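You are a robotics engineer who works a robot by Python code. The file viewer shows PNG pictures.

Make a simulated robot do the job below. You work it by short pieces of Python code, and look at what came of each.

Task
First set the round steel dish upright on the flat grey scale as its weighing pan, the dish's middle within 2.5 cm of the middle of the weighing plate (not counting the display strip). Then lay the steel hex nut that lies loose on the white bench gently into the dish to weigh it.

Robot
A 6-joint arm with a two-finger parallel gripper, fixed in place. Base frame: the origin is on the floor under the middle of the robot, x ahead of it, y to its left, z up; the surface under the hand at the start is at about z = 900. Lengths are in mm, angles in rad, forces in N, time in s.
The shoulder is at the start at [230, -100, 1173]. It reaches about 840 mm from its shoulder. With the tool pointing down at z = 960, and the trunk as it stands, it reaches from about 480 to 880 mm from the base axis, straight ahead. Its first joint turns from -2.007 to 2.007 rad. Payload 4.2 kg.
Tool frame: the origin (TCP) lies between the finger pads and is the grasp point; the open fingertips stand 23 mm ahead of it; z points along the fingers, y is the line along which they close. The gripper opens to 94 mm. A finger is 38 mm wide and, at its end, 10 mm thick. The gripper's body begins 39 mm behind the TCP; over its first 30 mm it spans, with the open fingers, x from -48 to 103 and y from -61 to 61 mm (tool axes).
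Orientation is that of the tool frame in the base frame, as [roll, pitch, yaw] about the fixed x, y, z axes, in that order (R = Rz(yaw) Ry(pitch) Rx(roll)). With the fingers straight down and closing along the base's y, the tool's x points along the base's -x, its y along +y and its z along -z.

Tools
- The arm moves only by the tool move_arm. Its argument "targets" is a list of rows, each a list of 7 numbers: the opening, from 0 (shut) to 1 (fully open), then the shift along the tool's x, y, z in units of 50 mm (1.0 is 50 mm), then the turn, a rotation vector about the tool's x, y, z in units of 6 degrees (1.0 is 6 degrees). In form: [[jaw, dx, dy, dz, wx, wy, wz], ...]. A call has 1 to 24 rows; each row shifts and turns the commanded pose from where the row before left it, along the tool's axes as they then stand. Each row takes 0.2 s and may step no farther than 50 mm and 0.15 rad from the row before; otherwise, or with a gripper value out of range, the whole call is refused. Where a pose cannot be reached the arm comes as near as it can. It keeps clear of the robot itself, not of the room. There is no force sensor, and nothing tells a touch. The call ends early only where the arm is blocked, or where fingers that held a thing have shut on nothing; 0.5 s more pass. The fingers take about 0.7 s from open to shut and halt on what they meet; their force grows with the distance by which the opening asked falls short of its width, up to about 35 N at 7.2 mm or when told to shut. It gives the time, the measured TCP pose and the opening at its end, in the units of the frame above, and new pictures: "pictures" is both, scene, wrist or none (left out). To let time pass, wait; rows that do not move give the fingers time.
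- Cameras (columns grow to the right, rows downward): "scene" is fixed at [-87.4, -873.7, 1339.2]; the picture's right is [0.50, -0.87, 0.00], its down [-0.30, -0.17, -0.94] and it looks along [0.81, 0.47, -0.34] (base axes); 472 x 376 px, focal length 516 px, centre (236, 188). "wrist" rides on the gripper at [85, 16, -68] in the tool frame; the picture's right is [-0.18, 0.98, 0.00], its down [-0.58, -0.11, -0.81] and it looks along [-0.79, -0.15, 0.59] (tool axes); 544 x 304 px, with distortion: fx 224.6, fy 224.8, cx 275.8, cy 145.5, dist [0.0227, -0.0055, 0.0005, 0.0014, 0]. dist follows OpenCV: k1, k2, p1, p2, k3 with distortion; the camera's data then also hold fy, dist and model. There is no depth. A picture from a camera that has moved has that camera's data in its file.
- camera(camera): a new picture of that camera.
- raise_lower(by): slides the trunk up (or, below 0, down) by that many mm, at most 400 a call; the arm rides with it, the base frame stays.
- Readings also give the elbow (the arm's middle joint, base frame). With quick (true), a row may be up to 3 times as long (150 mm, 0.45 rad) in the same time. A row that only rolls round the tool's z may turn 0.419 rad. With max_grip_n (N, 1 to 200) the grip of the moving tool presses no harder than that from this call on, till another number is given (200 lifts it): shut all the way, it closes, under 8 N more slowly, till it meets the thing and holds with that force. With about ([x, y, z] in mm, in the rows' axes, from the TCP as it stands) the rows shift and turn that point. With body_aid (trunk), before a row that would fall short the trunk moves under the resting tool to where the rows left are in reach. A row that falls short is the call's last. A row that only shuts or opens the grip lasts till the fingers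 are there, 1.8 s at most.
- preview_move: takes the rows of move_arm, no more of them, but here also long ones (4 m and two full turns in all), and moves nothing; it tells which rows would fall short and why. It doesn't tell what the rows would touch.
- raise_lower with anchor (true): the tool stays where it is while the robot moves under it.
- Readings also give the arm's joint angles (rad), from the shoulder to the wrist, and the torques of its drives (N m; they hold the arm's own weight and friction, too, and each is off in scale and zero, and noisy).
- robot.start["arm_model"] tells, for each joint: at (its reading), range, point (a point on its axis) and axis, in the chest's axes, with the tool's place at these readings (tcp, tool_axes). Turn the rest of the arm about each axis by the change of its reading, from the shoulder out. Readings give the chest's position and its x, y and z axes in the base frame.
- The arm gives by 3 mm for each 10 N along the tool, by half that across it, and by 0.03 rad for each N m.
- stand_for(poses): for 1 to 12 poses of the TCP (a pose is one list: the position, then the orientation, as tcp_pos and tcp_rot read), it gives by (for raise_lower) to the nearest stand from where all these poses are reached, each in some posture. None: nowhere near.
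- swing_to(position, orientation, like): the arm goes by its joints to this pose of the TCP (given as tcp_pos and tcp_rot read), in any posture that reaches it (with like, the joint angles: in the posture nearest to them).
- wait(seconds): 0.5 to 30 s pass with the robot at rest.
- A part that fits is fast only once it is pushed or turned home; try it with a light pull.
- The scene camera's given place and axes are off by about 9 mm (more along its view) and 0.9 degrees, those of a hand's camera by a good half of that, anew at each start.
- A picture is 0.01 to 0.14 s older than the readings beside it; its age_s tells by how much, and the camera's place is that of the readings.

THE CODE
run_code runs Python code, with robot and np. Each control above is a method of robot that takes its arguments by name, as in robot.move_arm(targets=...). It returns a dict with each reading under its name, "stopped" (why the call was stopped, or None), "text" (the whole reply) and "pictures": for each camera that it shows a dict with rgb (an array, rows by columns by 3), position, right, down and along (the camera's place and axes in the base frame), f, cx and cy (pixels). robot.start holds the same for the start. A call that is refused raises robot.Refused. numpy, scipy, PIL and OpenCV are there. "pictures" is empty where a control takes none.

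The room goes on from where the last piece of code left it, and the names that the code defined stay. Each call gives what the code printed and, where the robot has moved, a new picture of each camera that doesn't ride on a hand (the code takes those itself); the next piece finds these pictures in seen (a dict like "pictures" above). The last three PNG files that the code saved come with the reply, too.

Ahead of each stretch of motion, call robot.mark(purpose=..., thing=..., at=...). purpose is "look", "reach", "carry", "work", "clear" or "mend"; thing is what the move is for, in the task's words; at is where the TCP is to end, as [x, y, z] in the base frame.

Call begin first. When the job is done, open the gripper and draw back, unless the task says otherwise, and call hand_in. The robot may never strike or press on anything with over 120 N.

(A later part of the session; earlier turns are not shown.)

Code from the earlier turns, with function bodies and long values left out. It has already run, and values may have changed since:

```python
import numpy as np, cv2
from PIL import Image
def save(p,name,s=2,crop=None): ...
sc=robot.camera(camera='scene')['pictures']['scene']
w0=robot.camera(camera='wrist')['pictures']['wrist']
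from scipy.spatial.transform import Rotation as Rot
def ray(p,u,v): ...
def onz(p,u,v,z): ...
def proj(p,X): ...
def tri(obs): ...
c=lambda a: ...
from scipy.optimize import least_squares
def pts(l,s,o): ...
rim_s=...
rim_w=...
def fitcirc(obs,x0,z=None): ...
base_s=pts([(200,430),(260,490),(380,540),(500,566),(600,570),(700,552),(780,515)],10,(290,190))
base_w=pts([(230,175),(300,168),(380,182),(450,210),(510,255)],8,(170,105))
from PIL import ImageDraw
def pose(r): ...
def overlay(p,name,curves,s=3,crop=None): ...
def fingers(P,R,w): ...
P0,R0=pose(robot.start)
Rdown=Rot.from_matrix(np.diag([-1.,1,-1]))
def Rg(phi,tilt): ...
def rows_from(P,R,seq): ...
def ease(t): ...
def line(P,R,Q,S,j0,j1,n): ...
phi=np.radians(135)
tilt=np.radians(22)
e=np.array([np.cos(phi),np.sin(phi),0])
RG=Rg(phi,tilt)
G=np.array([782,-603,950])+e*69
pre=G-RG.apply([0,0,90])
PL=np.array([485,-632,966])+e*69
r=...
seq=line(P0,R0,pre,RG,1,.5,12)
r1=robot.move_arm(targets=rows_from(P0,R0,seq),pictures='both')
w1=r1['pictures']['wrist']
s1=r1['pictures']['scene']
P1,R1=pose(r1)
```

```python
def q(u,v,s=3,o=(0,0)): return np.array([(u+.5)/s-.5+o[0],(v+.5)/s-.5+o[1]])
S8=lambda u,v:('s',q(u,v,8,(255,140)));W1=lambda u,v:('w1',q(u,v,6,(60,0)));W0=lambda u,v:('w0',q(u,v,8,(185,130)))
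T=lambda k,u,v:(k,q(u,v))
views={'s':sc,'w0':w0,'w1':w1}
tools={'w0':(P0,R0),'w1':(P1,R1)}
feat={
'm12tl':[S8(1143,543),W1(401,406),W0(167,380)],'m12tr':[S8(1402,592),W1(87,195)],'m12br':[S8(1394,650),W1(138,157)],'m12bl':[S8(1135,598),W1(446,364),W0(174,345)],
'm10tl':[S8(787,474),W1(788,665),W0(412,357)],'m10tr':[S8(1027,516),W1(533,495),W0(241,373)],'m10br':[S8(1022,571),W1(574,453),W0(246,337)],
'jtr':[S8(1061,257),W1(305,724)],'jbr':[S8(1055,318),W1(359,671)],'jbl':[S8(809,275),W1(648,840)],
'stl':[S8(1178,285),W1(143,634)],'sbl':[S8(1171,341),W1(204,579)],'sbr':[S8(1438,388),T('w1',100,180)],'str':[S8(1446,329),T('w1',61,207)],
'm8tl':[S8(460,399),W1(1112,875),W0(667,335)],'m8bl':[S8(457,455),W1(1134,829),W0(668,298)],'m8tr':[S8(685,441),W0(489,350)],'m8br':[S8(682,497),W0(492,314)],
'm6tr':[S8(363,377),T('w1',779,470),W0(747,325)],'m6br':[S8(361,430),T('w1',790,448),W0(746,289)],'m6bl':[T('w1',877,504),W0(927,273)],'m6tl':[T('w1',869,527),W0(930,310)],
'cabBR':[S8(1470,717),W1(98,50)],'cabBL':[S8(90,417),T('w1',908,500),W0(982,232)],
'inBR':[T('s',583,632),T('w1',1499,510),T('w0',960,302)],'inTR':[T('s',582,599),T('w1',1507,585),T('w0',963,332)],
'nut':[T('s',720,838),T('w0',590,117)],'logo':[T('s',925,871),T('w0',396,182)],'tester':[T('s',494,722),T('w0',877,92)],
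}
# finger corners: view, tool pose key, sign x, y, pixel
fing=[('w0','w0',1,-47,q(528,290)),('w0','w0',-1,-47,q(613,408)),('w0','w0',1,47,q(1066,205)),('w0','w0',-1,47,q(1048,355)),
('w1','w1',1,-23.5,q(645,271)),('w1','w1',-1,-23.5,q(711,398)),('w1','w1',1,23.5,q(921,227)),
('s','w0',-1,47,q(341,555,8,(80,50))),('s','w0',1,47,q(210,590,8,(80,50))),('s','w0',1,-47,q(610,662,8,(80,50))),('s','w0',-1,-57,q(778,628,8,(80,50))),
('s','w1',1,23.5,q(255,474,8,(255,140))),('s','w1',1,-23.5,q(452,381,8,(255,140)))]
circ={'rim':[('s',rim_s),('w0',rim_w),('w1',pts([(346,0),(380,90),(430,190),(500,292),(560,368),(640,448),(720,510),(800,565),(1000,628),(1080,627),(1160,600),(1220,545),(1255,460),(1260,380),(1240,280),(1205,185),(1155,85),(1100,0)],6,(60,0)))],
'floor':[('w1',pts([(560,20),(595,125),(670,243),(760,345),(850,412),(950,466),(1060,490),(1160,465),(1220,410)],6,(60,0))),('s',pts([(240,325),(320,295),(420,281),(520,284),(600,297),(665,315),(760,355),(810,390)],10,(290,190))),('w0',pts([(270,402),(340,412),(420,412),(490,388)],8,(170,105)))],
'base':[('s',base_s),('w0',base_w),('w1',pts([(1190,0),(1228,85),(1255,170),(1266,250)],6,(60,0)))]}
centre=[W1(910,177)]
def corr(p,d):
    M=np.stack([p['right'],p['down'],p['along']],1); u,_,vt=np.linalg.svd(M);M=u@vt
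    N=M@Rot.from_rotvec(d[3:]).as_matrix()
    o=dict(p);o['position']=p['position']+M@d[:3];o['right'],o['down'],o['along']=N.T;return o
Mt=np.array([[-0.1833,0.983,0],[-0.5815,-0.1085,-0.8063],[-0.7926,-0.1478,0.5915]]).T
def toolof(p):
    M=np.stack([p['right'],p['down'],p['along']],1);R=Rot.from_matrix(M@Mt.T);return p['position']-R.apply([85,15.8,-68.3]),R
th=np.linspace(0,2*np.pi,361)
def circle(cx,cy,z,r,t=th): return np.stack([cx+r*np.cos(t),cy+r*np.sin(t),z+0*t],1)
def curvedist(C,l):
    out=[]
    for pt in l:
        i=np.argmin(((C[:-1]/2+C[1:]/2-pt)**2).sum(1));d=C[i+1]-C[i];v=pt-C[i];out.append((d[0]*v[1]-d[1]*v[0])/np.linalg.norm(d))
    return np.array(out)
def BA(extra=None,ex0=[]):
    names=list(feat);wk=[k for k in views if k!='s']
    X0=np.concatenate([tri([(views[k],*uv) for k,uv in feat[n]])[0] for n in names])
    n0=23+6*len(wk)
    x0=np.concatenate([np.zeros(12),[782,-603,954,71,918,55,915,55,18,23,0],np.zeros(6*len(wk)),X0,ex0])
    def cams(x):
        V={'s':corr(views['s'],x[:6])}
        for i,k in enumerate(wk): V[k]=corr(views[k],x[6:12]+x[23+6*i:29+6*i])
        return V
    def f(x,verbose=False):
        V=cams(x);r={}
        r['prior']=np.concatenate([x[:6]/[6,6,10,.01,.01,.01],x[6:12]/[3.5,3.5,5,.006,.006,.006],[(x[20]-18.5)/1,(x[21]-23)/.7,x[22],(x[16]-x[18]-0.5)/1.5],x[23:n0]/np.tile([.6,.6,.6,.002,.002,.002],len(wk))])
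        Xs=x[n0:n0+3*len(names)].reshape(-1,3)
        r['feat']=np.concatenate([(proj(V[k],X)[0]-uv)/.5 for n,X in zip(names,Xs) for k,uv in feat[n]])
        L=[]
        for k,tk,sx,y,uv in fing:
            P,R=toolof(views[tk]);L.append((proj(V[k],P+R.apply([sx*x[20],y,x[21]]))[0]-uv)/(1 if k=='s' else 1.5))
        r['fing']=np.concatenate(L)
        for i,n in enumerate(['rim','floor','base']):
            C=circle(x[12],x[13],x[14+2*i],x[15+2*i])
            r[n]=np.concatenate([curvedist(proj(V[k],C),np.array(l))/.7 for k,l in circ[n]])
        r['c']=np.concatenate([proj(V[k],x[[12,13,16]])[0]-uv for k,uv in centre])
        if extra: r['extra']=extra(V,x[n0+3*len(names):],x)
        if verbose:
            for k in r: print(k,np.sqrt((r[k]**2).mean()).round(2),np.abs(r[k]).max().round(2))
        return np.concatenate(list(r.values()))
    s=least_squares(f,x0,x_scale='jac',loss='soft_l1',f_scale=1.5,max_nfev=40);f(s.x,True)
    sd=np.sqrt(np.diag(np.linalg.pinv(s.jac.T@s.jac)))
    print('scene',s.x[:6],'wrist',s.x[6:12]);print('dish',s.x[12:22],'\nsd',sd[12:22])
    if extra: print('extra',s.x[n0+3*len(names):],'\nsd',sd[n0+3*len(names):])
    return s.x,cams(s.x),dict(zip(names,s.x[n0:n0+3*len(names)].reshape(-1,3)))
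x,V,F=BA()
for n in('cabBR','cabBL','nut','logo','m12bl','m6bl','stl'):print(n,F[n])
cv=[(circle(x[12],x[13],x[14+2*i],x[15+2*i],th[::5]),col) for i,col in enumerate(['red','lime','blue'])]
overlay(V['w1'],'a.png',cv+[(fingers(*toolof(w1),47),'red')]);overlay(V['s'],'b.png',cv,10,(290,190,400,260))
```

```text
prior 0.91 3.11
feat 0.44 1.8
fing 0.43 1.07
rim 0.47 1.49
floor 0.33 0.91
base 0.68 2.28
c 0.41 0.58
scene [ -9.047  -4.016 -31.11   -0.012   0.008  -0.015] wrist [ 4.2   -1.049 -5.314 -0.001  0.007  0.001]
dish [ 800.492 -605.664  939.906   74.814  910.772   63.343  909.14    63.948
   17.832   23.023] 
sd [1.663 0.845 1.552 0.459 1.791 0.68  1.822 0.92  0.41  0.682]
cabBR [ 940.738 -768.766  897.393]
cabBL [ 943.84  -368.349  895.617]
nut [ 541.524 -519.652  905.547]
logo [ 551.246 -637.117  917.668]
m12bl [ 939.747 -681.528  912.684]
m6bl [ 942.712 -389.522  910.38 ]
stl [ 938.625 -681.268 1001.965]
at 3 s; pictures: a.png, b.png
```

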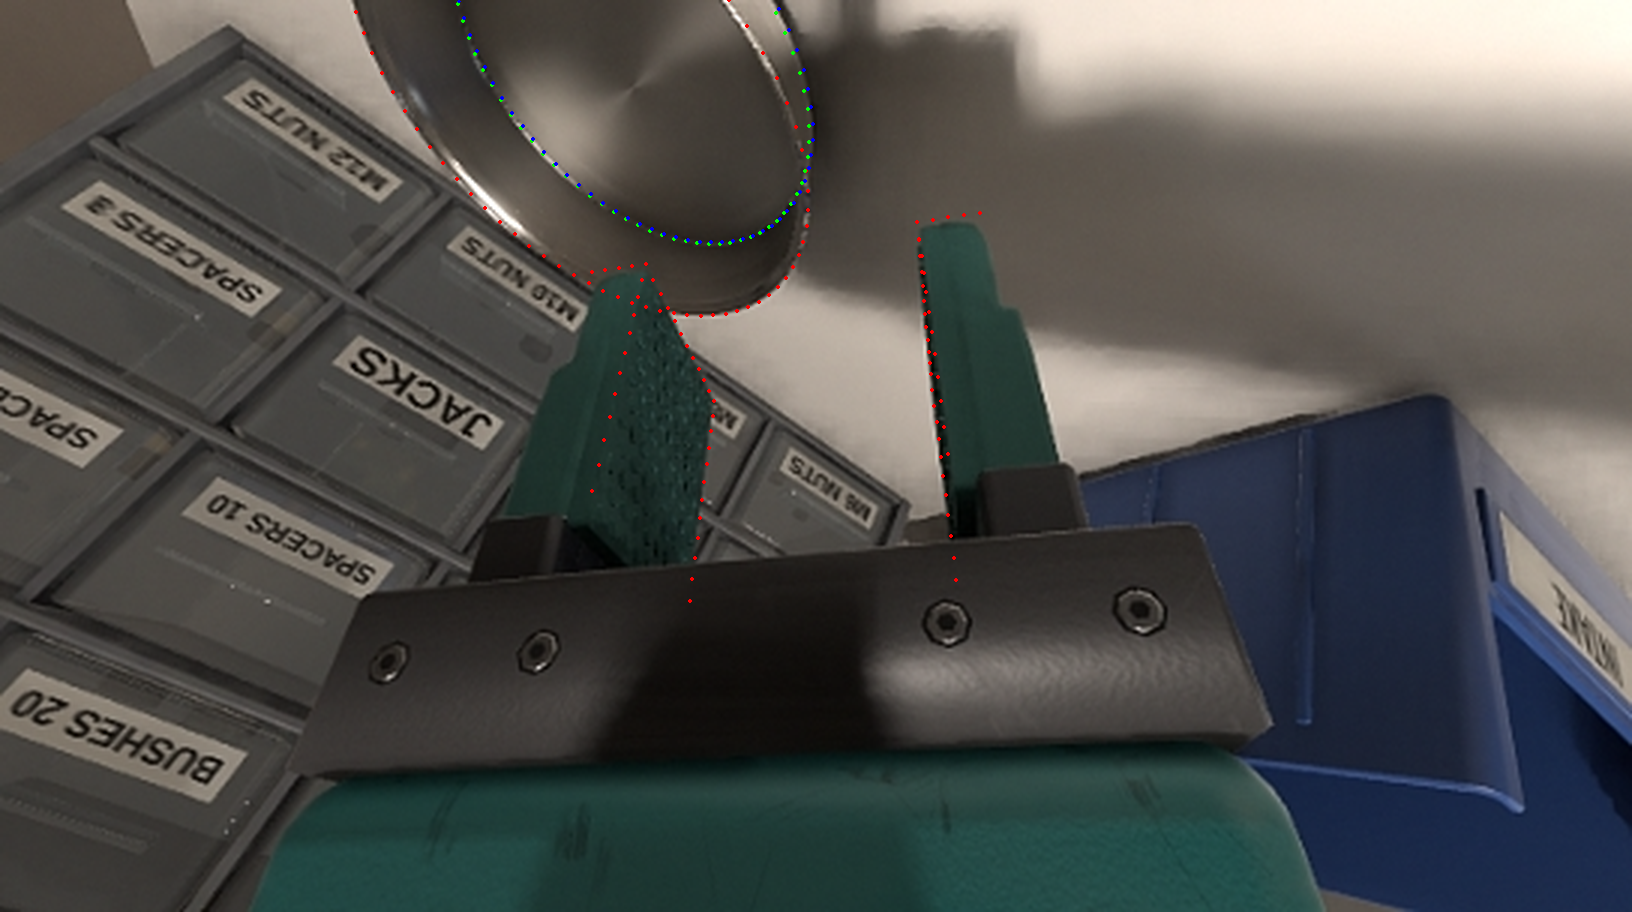

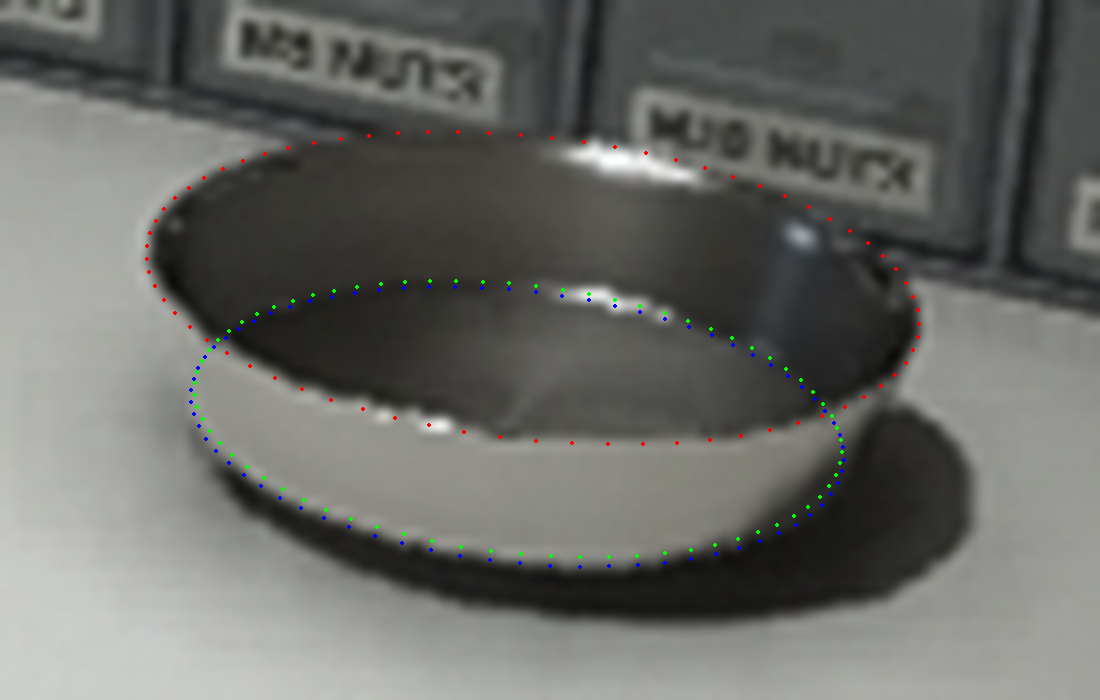

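```python
phi=np.radians(138);tilt=np.radians(19)
e=np.array([np.cos(phi),np.sin(phi),0]);RG2=Rg(phi,tilt)
G=np.array([800.3,-605.7,939.5])+e*72.5
def bez(ctrl,R,S,j0,j1,n,rs=(0,1),js=(0,1)):
    from math import comb
    ctrl=np.array(ctrl,float);m=len(ctrl)-1;tt=np.linspace(0,1,400)
    B=sum(comb(m,i)*(tt**i*(1-tt)**(m-i))[:,None]*ctrl[i] for i in range(m+1))
    s=np.r_[0,np.cumsum(np.linalg.norm(np.diff(B,axis=0),axis=1))];s/=s[-1]
    rv=(R.inv()*S).as_rotvec();out=[]
    for t in np.linspace(0,1,n+1)[1:]:
        a=np.clip((t-rs[0])/(rs[1]-rs[0]),0,1);b=np.clip((t-js[0])/(js[1]-js[0]),0,1)
        out.append((np.array([np.interp(ease(t),s,B[:,i]) for i in range(3)]),R*Rot.from_rotvec(rv*ease(a)),j0+(j1-j0)*b))
    return out
seq=bez([pre,G-RG2.apply([0,0,50]),G],RG,RG2,.5,.32,8,(0,.7),(0,.5))
rows=rows_from(pre,RG,seq)
pv=robot.preview_move(targets=rows)['text'];print(pv)
if 'every row' in pv:
    robot.mark(purpose='reach',thing='round steel dish',at=G.tolist())
    r2=robot.move_arm(targets=rows,pictures='both');print(G,r2['text'])
    w2=r2['pictures']['wrist'];s2=r2['pictures']['scene']
    print(toolof(w2)[0])
    overlay(corr(w2,x[6:12]),'a.png',cv);save(s2,'b.png',8,(270,160,400,260));save(w2,'c.png',3)
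```

```text
every row is in reach
[ 746.422 -557.188  939.5  ] clock: 4.8
tcp_pos: [745.1, -558.3, 940.5]
tcp_rot: [-2.81, 0.005, -2.308]
gripper_width: 29.8
joint angles: [0.728, 1.297, 0.0, 0.803, -0.003, 0.714, -1.559]
joint torques: [0.63, -25.91, -2.02, -5.93, -0.03, -0.48, 0.03]
elbow: [490.1, -329.8, 1231.0]
joints allow a turn about the tool's z of: [4.538, -1.396]
trunk travel left (down, up): [-768.0, 222.0]
chest position: [228.8, -0.3, 1171.8]
chest axes: [[1.0, 0.0, -0.0001], [0.0, 1.0, 0.0001], [0.0001, -0.0001, 1.0]]
[ 744.778 -558.185  941.374]
at 5 s; pictures: scene, a.png, b.png, c.png
```

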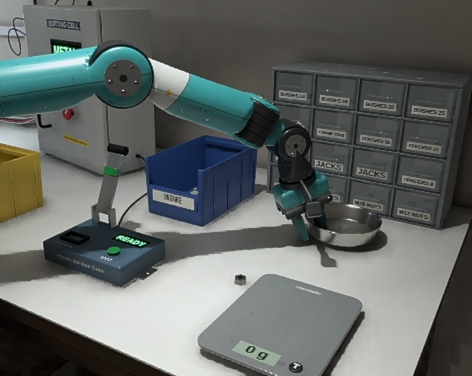

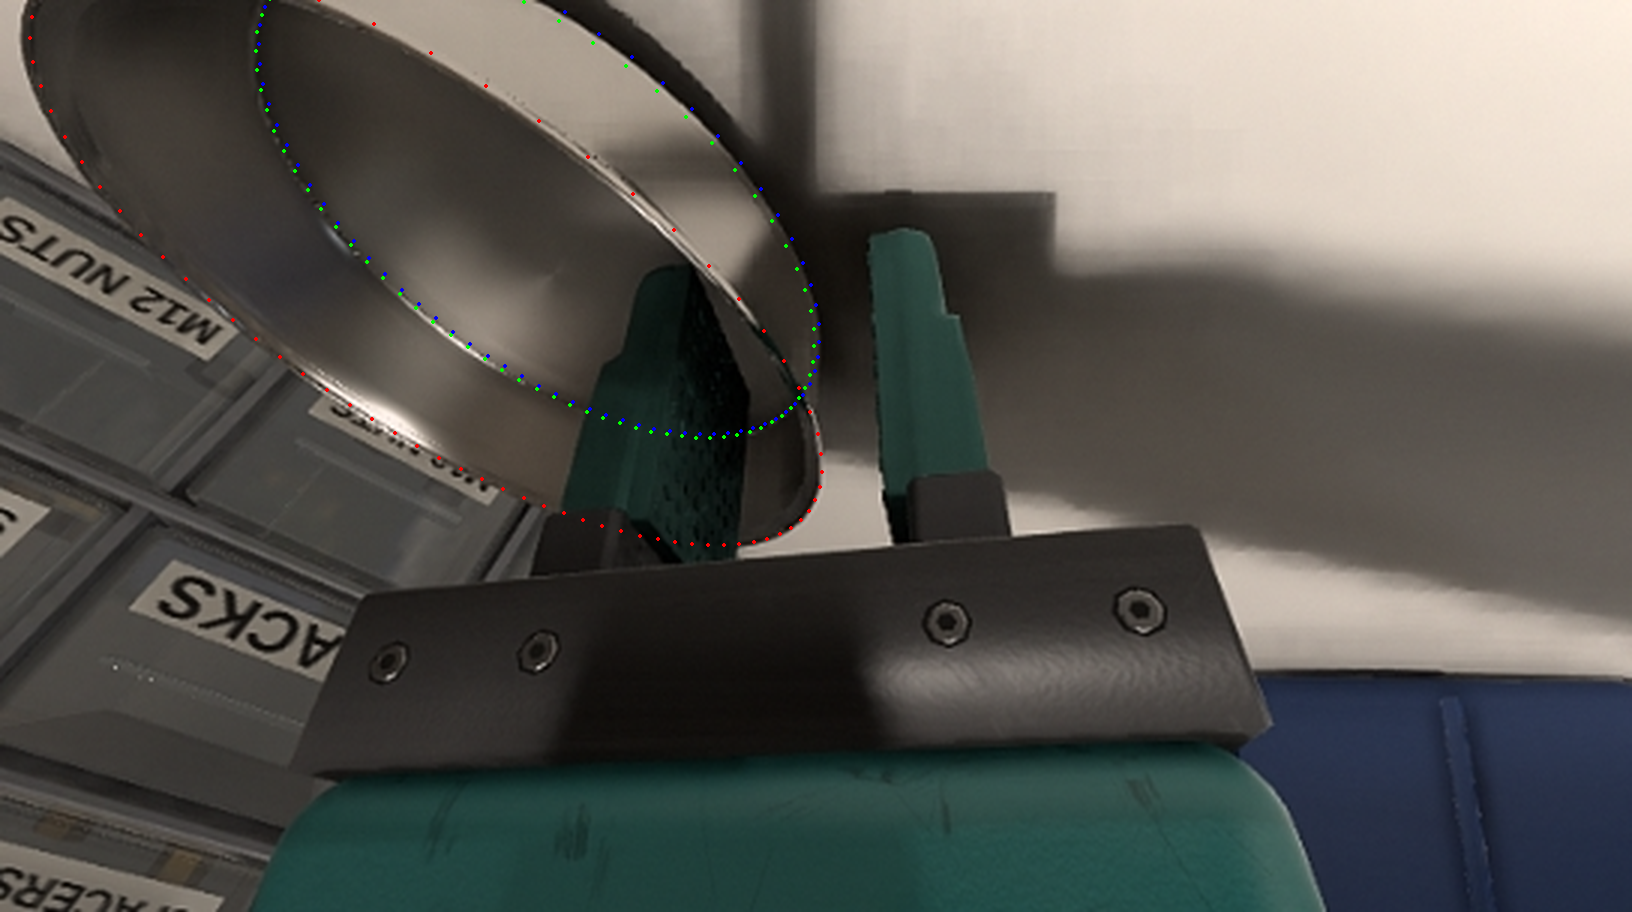

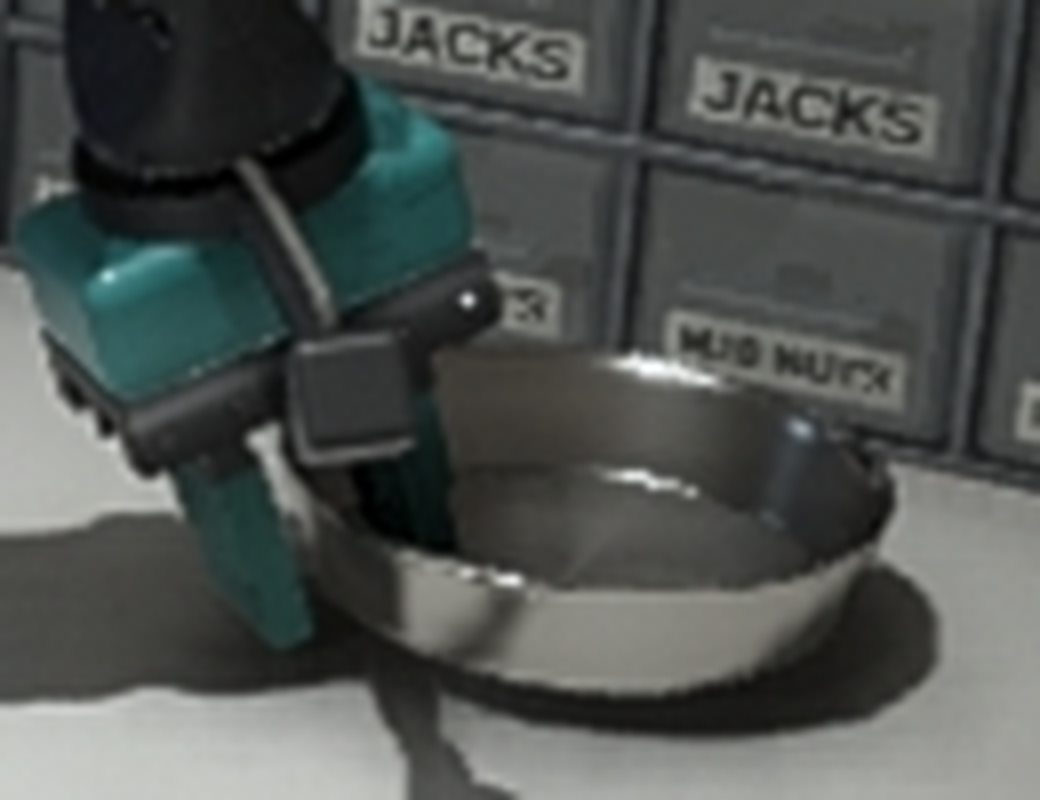

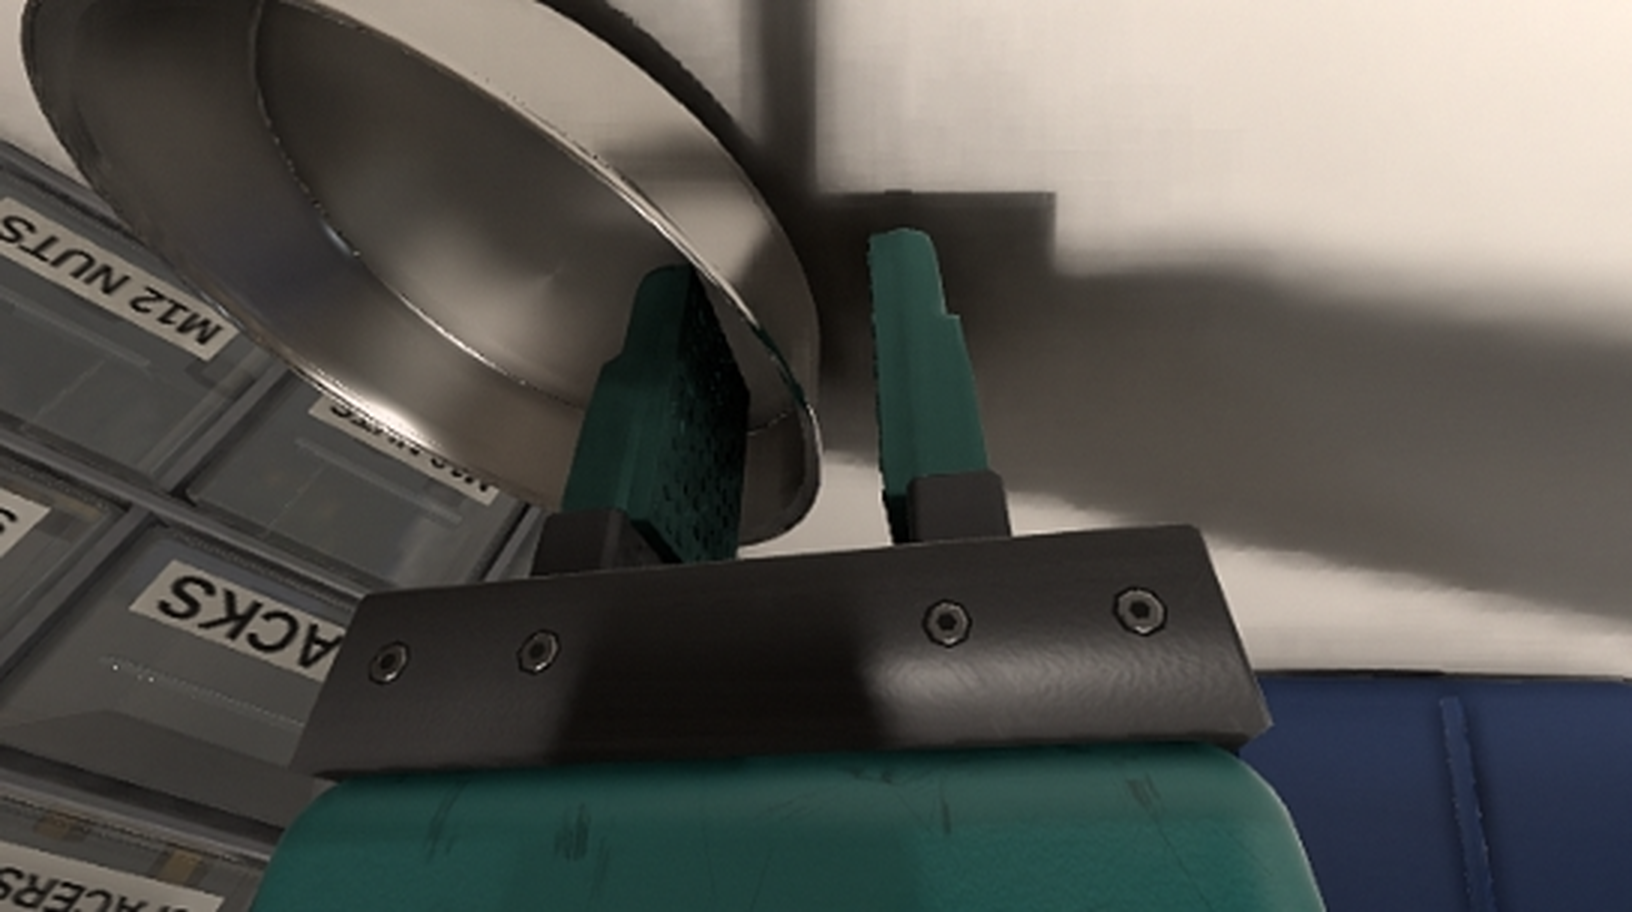

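```python
r3=robot.move_arm(targets=[[0,0,0,0,0,0,0]],pictures='both');print(r3['text'])
w3=r3['pictures']['wrist'];s3=r3['pictures']['scene']
views['w2']=w2
feat['m12tl'].append(T('w2',207,361));feat['m12bl'].append(T('w2',240,333));feat['m12br'].append(T('w2',7,198))
feat['jtl']=[S8(815,217),T('w2',300,681)]; del feat['jtl']
feat['jtr'].append(T('w2',129,608));feat['jbr'].append(T('w2',170,560))
feat['m10tr'].append(T('w2',309,414))
circ['rim'].append(('w2',pts([(22,30),(36,95),(80,170),(150,250),(240,332),(330,394),(420,443),(520,497),(770,541),(810,512),(822,460),(808,405),(765,338),(700,262),(620,182),(540,125),(450,68),(360,20)],3,(0,0))))
circ['floor'].append(('w2',pts([(258,20),(257,80),(278,150),(325,220),(400,297),(470,351),(525,383),(775,424)],3,(0,0))))
circ['base'].append(('w2',pts([(545,2),(620,50),(690,112),(745,170),(800,255),(819,330)],3,(0,0))))
fing+=[('w2','w2',1,15,q(870,236)),('w2','w2',-1,-15,q(749,394))]
# sub-pixel edge points of the scale
def edgepts(p,a,b,n=10,hw=3,sign=1):
    from scipy.ndimage import map_coordinates
    g=p['rgb'].astype(float).mean(2);a=np.array(a);b=np.array(b);d=(b-a)/np.linalg.norm(b-a);nn=np.array([-d[1],d[0]]);out=[]
    for t in np.linspace(0,1,n):
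        c0=a+(b-a)*t;s=np.arange(-hw,hw,.1)
        pr=np.mean([map_coordinates(g,(c0+k*d+s[:,None]*nn)[:,::-1].T,order=3,mode='nearest') for k in(-2,-1,0,1,2)],0)
        out.append(c0+nn*s[np.argmax(np.abs(np.gradient(pr)))])
    return np.array(out)
sE={'L':[('s',edgepts(sc,*pts([(110,432),(430,113)],6,(185,260)))),('w0',edgepts(w0,*pts([(452,8),(525,132)],3,(0,0)),hw=1.5))],
'F':[('s',edgepts(sc,*pts([(570,91),(1010,222)],6,(185,260)))),('w0',edgepts(w0,*pts([(510,195),(340,225)],3,(0,0))))],
'R':[('s',np.array(pts([(1045,308),(940,480),(810,682)],6,(185,260)))),('w0',edgepts(w0,*pts([(268,206),(72,10)],3,(0,0))))],
'N':[('s',np.array(pts([(120,524),(320,604),(520,686)],6,(185,260))))]}
def scale_edges(y):
    cx,cy,z,a,hl,hw=y[:6];u=np.array([np.cos(a),np.sin(a),0]);v=np.array([-u[1],u[0],0]);C=np.array([cx,cy,z]);t=np.linspace(-1,1,30)[:,None]
    return {'L':C+hw*v+t*hl*u,'R':C-hw*v+t*hl*u,'F':C+hl*u+t*hw*v,'N':C-hl*u+t*hw*v}
def extra(V,y,x):
    E=scale_edges(y)
    return np.concatenate([curvedist(proj(V[k],E[n]),l)/.7 for n in sE for k,l in sE[n]])
x,V,F=BA(extra,[462,-637,917,0,110,84]);ys=x[-6:]
for n in('cabBR','cabBL','nut','logo'):print(n,F[n])
print('disp',[onz(V['s'],u,v,ys[2])[:2].round(0) for u,v in pts([(333,482),(578,573),(530,638),(281,543),(665,643)],6,(185,260))])
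cv=[(circle(x[12],x[13],x[14+2*i],x[15+2*i],th[::5]),col) for i,col in enumerate(['red','lime','blue'])]
overlay(corr(w3,x[6:12]),'a.png',cv);overlay(V['s'],'b.png',[(E,'red') for E in scale_edges(ys).values()],6,(185,260,375,376))
```

```text
clock: 5.5
tcp_pos: [746.6, -559.4, 941.6]
tcp_rot: [-2.807, 0.0, -2.31]
gripper_width: 5.3
joint angles: [0.724, 1.297, 0.0, 0.801, 0.005, 0.71, -1.562]
joint torques: [0.19, -24.16, -1.93, -4.76, -0.31, 0.06, -0.07]
elbow: [487.7, -328.5, 1234.7]
joints allow a turn about the tool's z of: [4.538, -1.396]
trunk travel left (down, up): [-768.0, 222.0]
chest position: [228.7, -0.3, 1171.9]
chest axes: [[1.0, -0.0001, 0.0], [0.0001, 1.0, 0.0001], [0.0, -0.0001, 1.0]]
prior 0.85 3.1
feat 0.52 2.05
fing 0.46 1.13
rim 0.64 3.0
floor 0.48 1.13
base 0.65 2.33
c 0.42 0.56
extra 0.24 0.91
scene [ -8.743  -2.505 -30.965  -0.01    0.008  -0.014] wrist [ 4.149 -1.323 -4.94  -0.003  0.007  0.003]
dish [ 800.675 -605.459  940.022   74.873  910.988   63.162  909.397   64.04
   17.796   22.985] 
sd [1.255 0.582 1.12  0.372 1.262 0.437 1.346 0.694 0.373 0.677]
extra [ 462.403 -636.758  915.629   -0.004  109.647   85.251] 
sd [1.094 1.191 1.452 0.006 0.661 0.401]
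cabBR [ 940.334 -768.394  897.73 ]
cabBL [ 943.703 -368.488  896.781]
nut [ 541.922 -519.18   905.502]
logo [ 551.546 -636.666  917.392]
disp [array([ 390., -605.]), array([ 390., -665.]), array([ 366., -666.]), array([ 366., -606.]), array([ 379., -691.])]
at 5 s; pictures: scene, a.png, b.png
```

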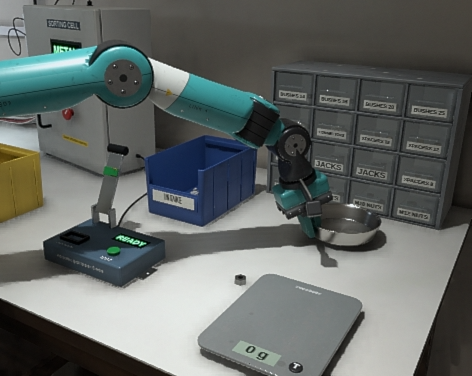

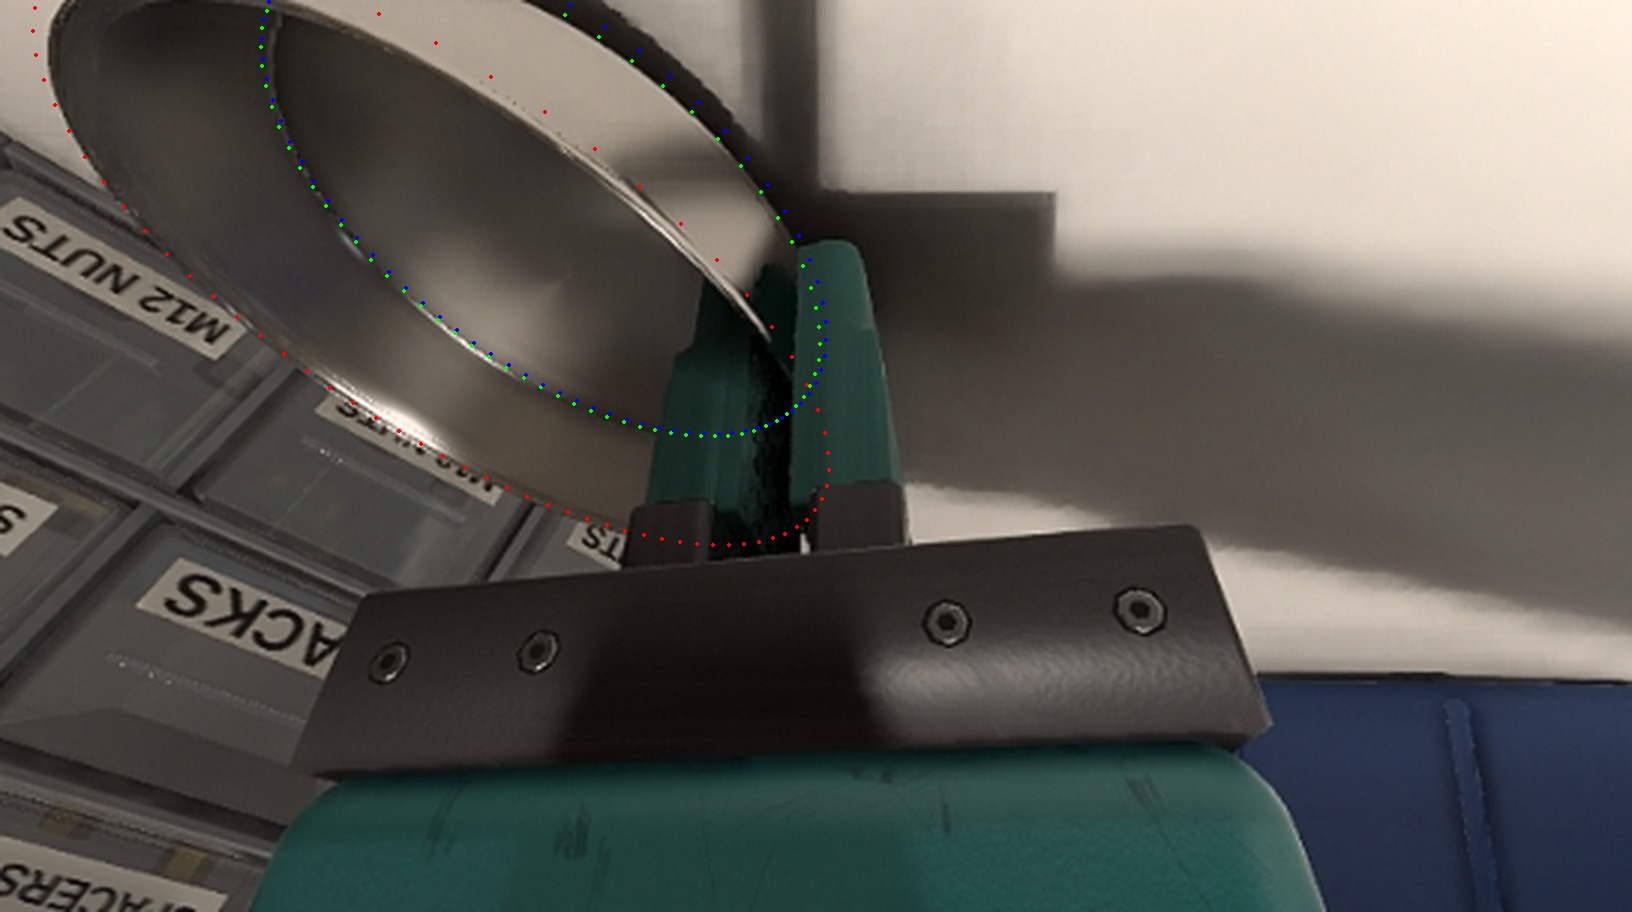

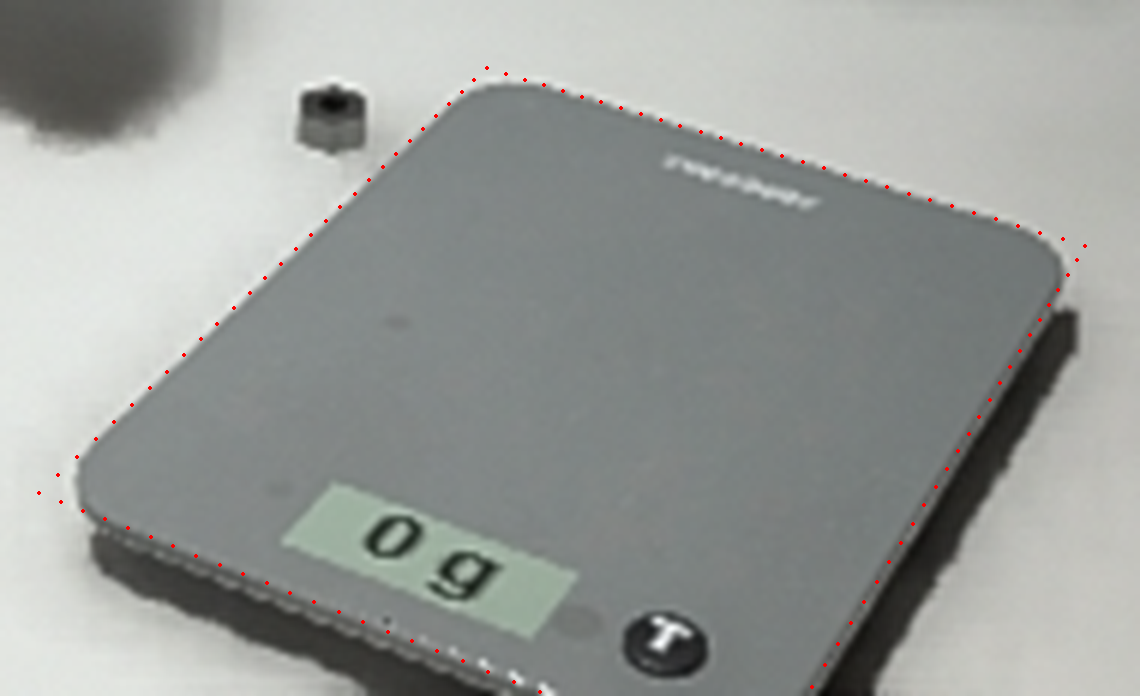

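```python
def ortho(p,cx,cy,z,half,res=0.1):
    g=np.arange(-half,half,res);A,B=np.meshgrid(g,g)
    X=np.stack([cx-B.ravel(),cy-A.ravel(),np.full(A.size,z)],1)
    uv=proj(p,X).reshape(*A.shape,2).astype(np.float32)
    return cv2.remap(p['rgb'].astype(np.uint8),uv[...,0],uv[...,1],cv2.INTER_CUBIC)
Image.fromarray(np.hstack([ortho(V[k],542,-519,910,30) for k in('w0','s')])).save('a.png')
save(sc,'b.png',30,(228,268,254,292));save(w3,'c.png',5,(0,0,310,190))
```

```text
at 5 s; pictures: a.png, b.png, c.png
```

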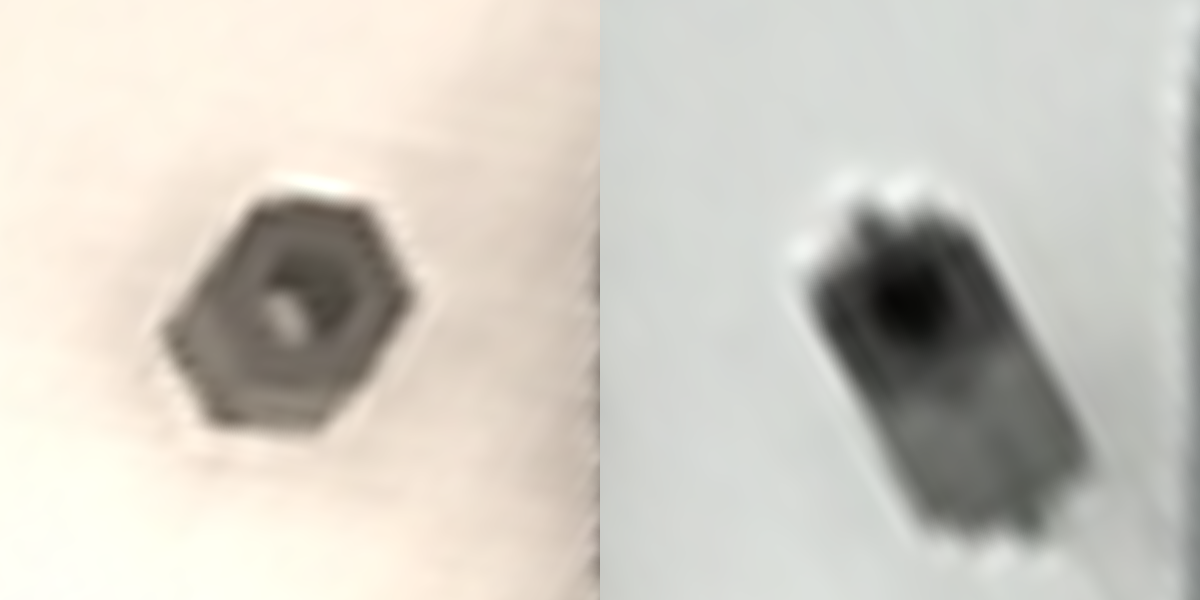

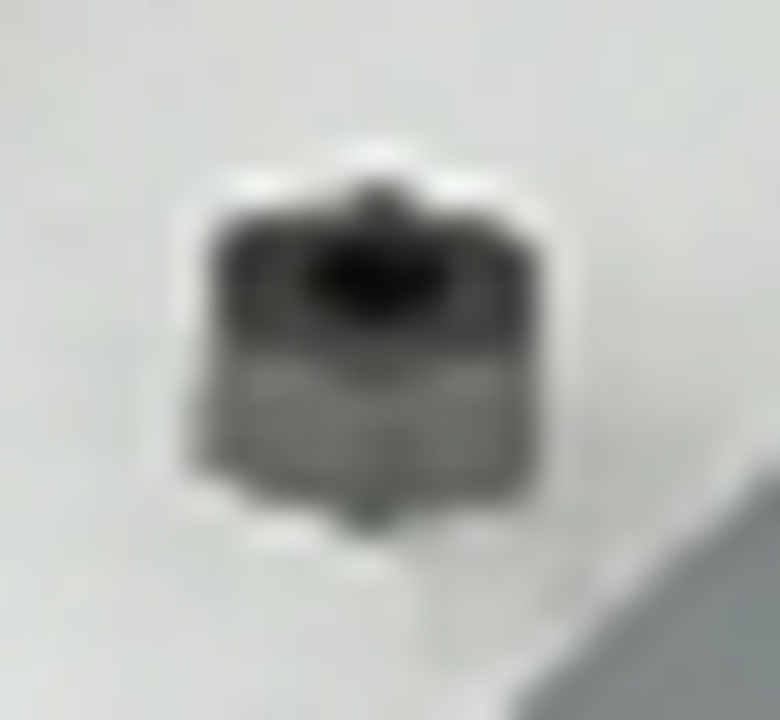

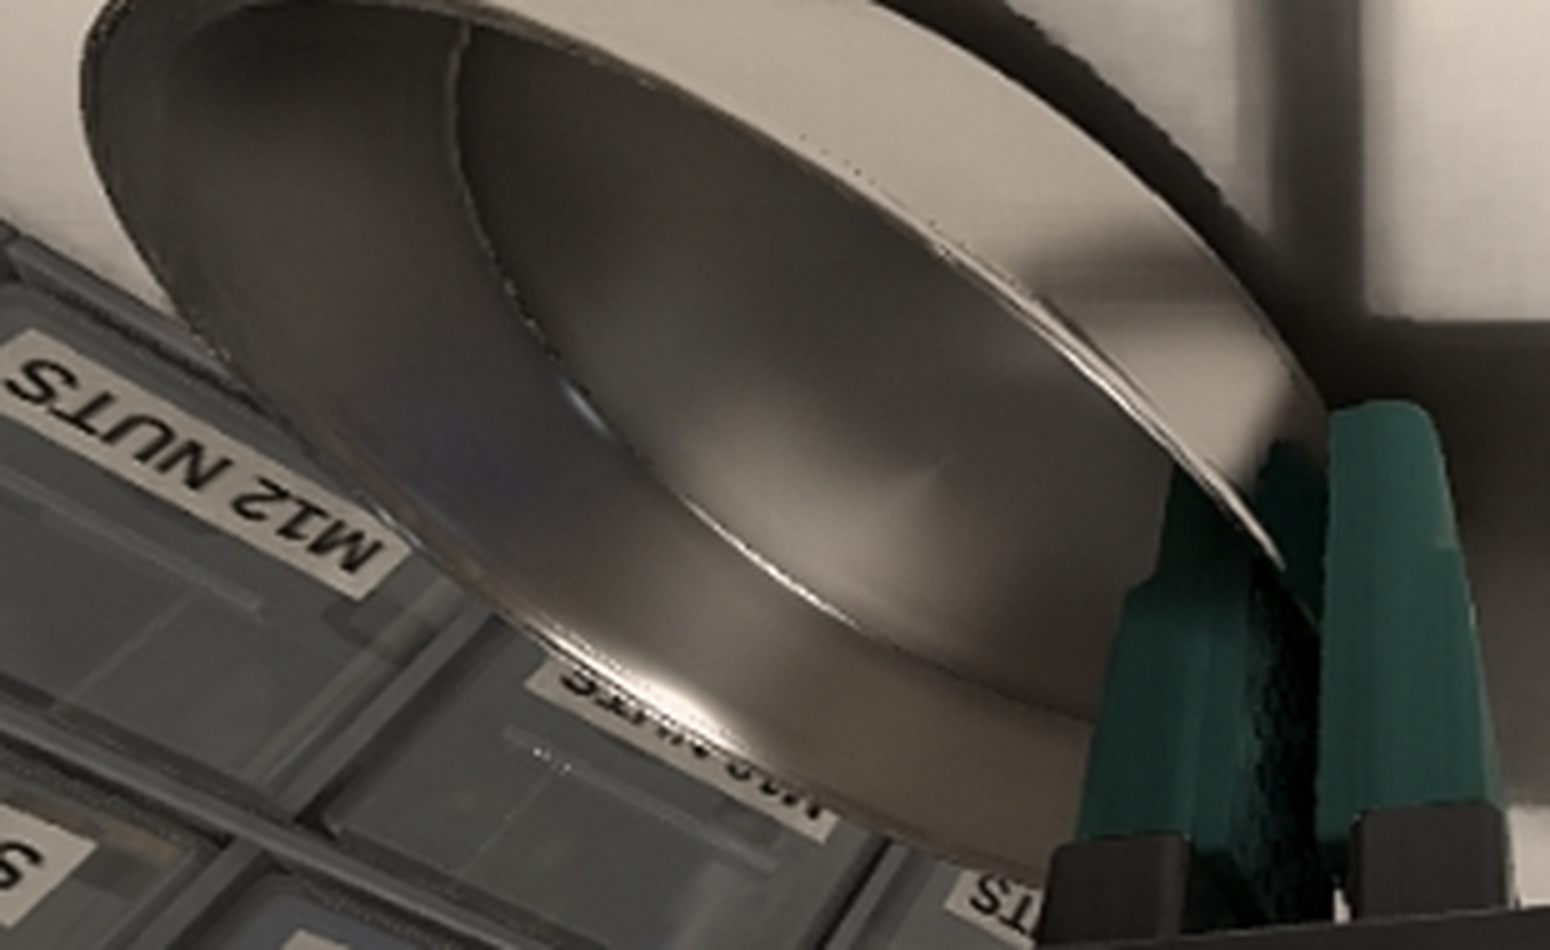

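```python
D=x[12:20].copy();dW=x[6:12].copy();VS=V['s']
def dish_curves(y,t=th):
    Rr=Rot.from_rotvec([y[3],y[4],0])
    return {n:y[:3]+Rr.apply(circle(0,0,D[2+2*i]-D[2],D[3+2*i],t)) for i,n in enumerate(['rim','floor','base'])}
def fit_dish(obs,y0):
    def f(y):
        C=dish_curves(y);return np.concatenate([curvedist(proj(p,C[n]),np.array(l)) for p,n,l in obs])
    s=least_squares(f,y0,x_scale=[1,1,1,.01,.01]);print('rms',np.sqrt((s.fun**2).mean()).round(2));return s.x
W3=corr(w3,dW)
rim3=pts([(100,15),(80,90),(105,200),(170,315),(290,440),(410,545),(520,625),(700,740),(900,842),(1030,880),(1280,565),(1190,462),(1080,358),(940,252),(800,165),(650,88),(500,28)],5,(0,0))
fl3=pts([(460,45),(455,150),(500,280),(580,400),(690,505),(810,600),(950,675),(1060,712)],5,(0,0))
ba3=pts([(880,2),(1000,70),(1120,162),(1230,280),(1300,375)],5,(0,0))
y3=fit_dish([(W3,'rim',rim3),(W3,'floor',fl3),(W3,'base',ba3)],[800,-605,941,0,0]);print(y3,np.degrees(y3[3:]))
P3,R3=toolof(w3);print(P3,'dish in tool',R3.inv().apply(y3[:3]-P3))
PLc=G+np.array([486-y3[0],-637-y3[1],18.5])
H=PLc+[0,0,18]
seq=bez([G,G+[0,0,95],H+[40,0,60],H],RG2,RG2,0,0,16)
rows=rows_from(G,RG2,seq)
print(np.array([s[0] for s in seq]).round(0))
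pv=robot.preview_move(targets=rows)['text'];print(pv)
if 'every row' in pv and np.abs(y3[3:]).max()<.08:
    robot.mark(purpose='carry',thing='round steel dish',at=PLc.tolist())
    r4=robot.move_arm(targets=rows,pictures='both');print(H,r4['text'])
    w4=r4['pictures']['wrist'];s4=r4['pictures']['scene']
    save(w4,'a.png',5,(0,0,310,190));save(s4,'b.png',6,(185,220,375,376));save(w4,'c.png',3)
```

```text
rms 0.68
[ 803.212 -603.525  940.369   -0.011    0.01 ] [-0.643  0.576]
[ 746.457 -558.313  941.79 ] dish in tool [ -4.835 -67.933  25.079]
[[ 746. -557.  944.]
 [ 744. -557.  955.]
 [ 735. -559.  970.]
 [ 718. -561.  985.]
 [ 694. -563.  998.]
 [ 665. -567. 1007.]
 [ 633. -571. 1013.]
 [ 599. -574. 1016.]
 [ 566. -578. 1017.]
 [ 533. -582. 1015.]
 [ 503. -585. 1011.]
 [ 477. -587. 1004.]
 [ 455. -589.  996.]
 [ 440. -590.  987.]
 [ 432. -591.  979.]
 [ 429. -591.  976.]]
every row is in reach
[ 429.21  -590.663  976.   ] clock: 9.0
tcp_pos: [427.1, -591.8, 975.4]
tcp_rot: [-2.818, 0.002, -2.3]
gripper_width: 5.3
joint angles: [1.267, 0.824, 0.0, 1.744, -0.173, 0.288, -2.035]
joint torques: [0.27, -22.45, -2.02, -4.42, -0.48, -0.71, 0.01]
elbow: [315.3, -368.6, 1384.9]
joints allow a turn about the tool's z of: [4.887, -0.873]
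trunk travel left (down, up): [-768.0, 222.0]
chest position: [228.8, -0.3, 1171.8]
chest axes: [[1.0, 0.0, -0.0001], [0.0, 1.0, 0.0002], [0.0001, -0.0002, 1.0]]
at 9 s; pictures: scene, a.png, b.png, c.png
```

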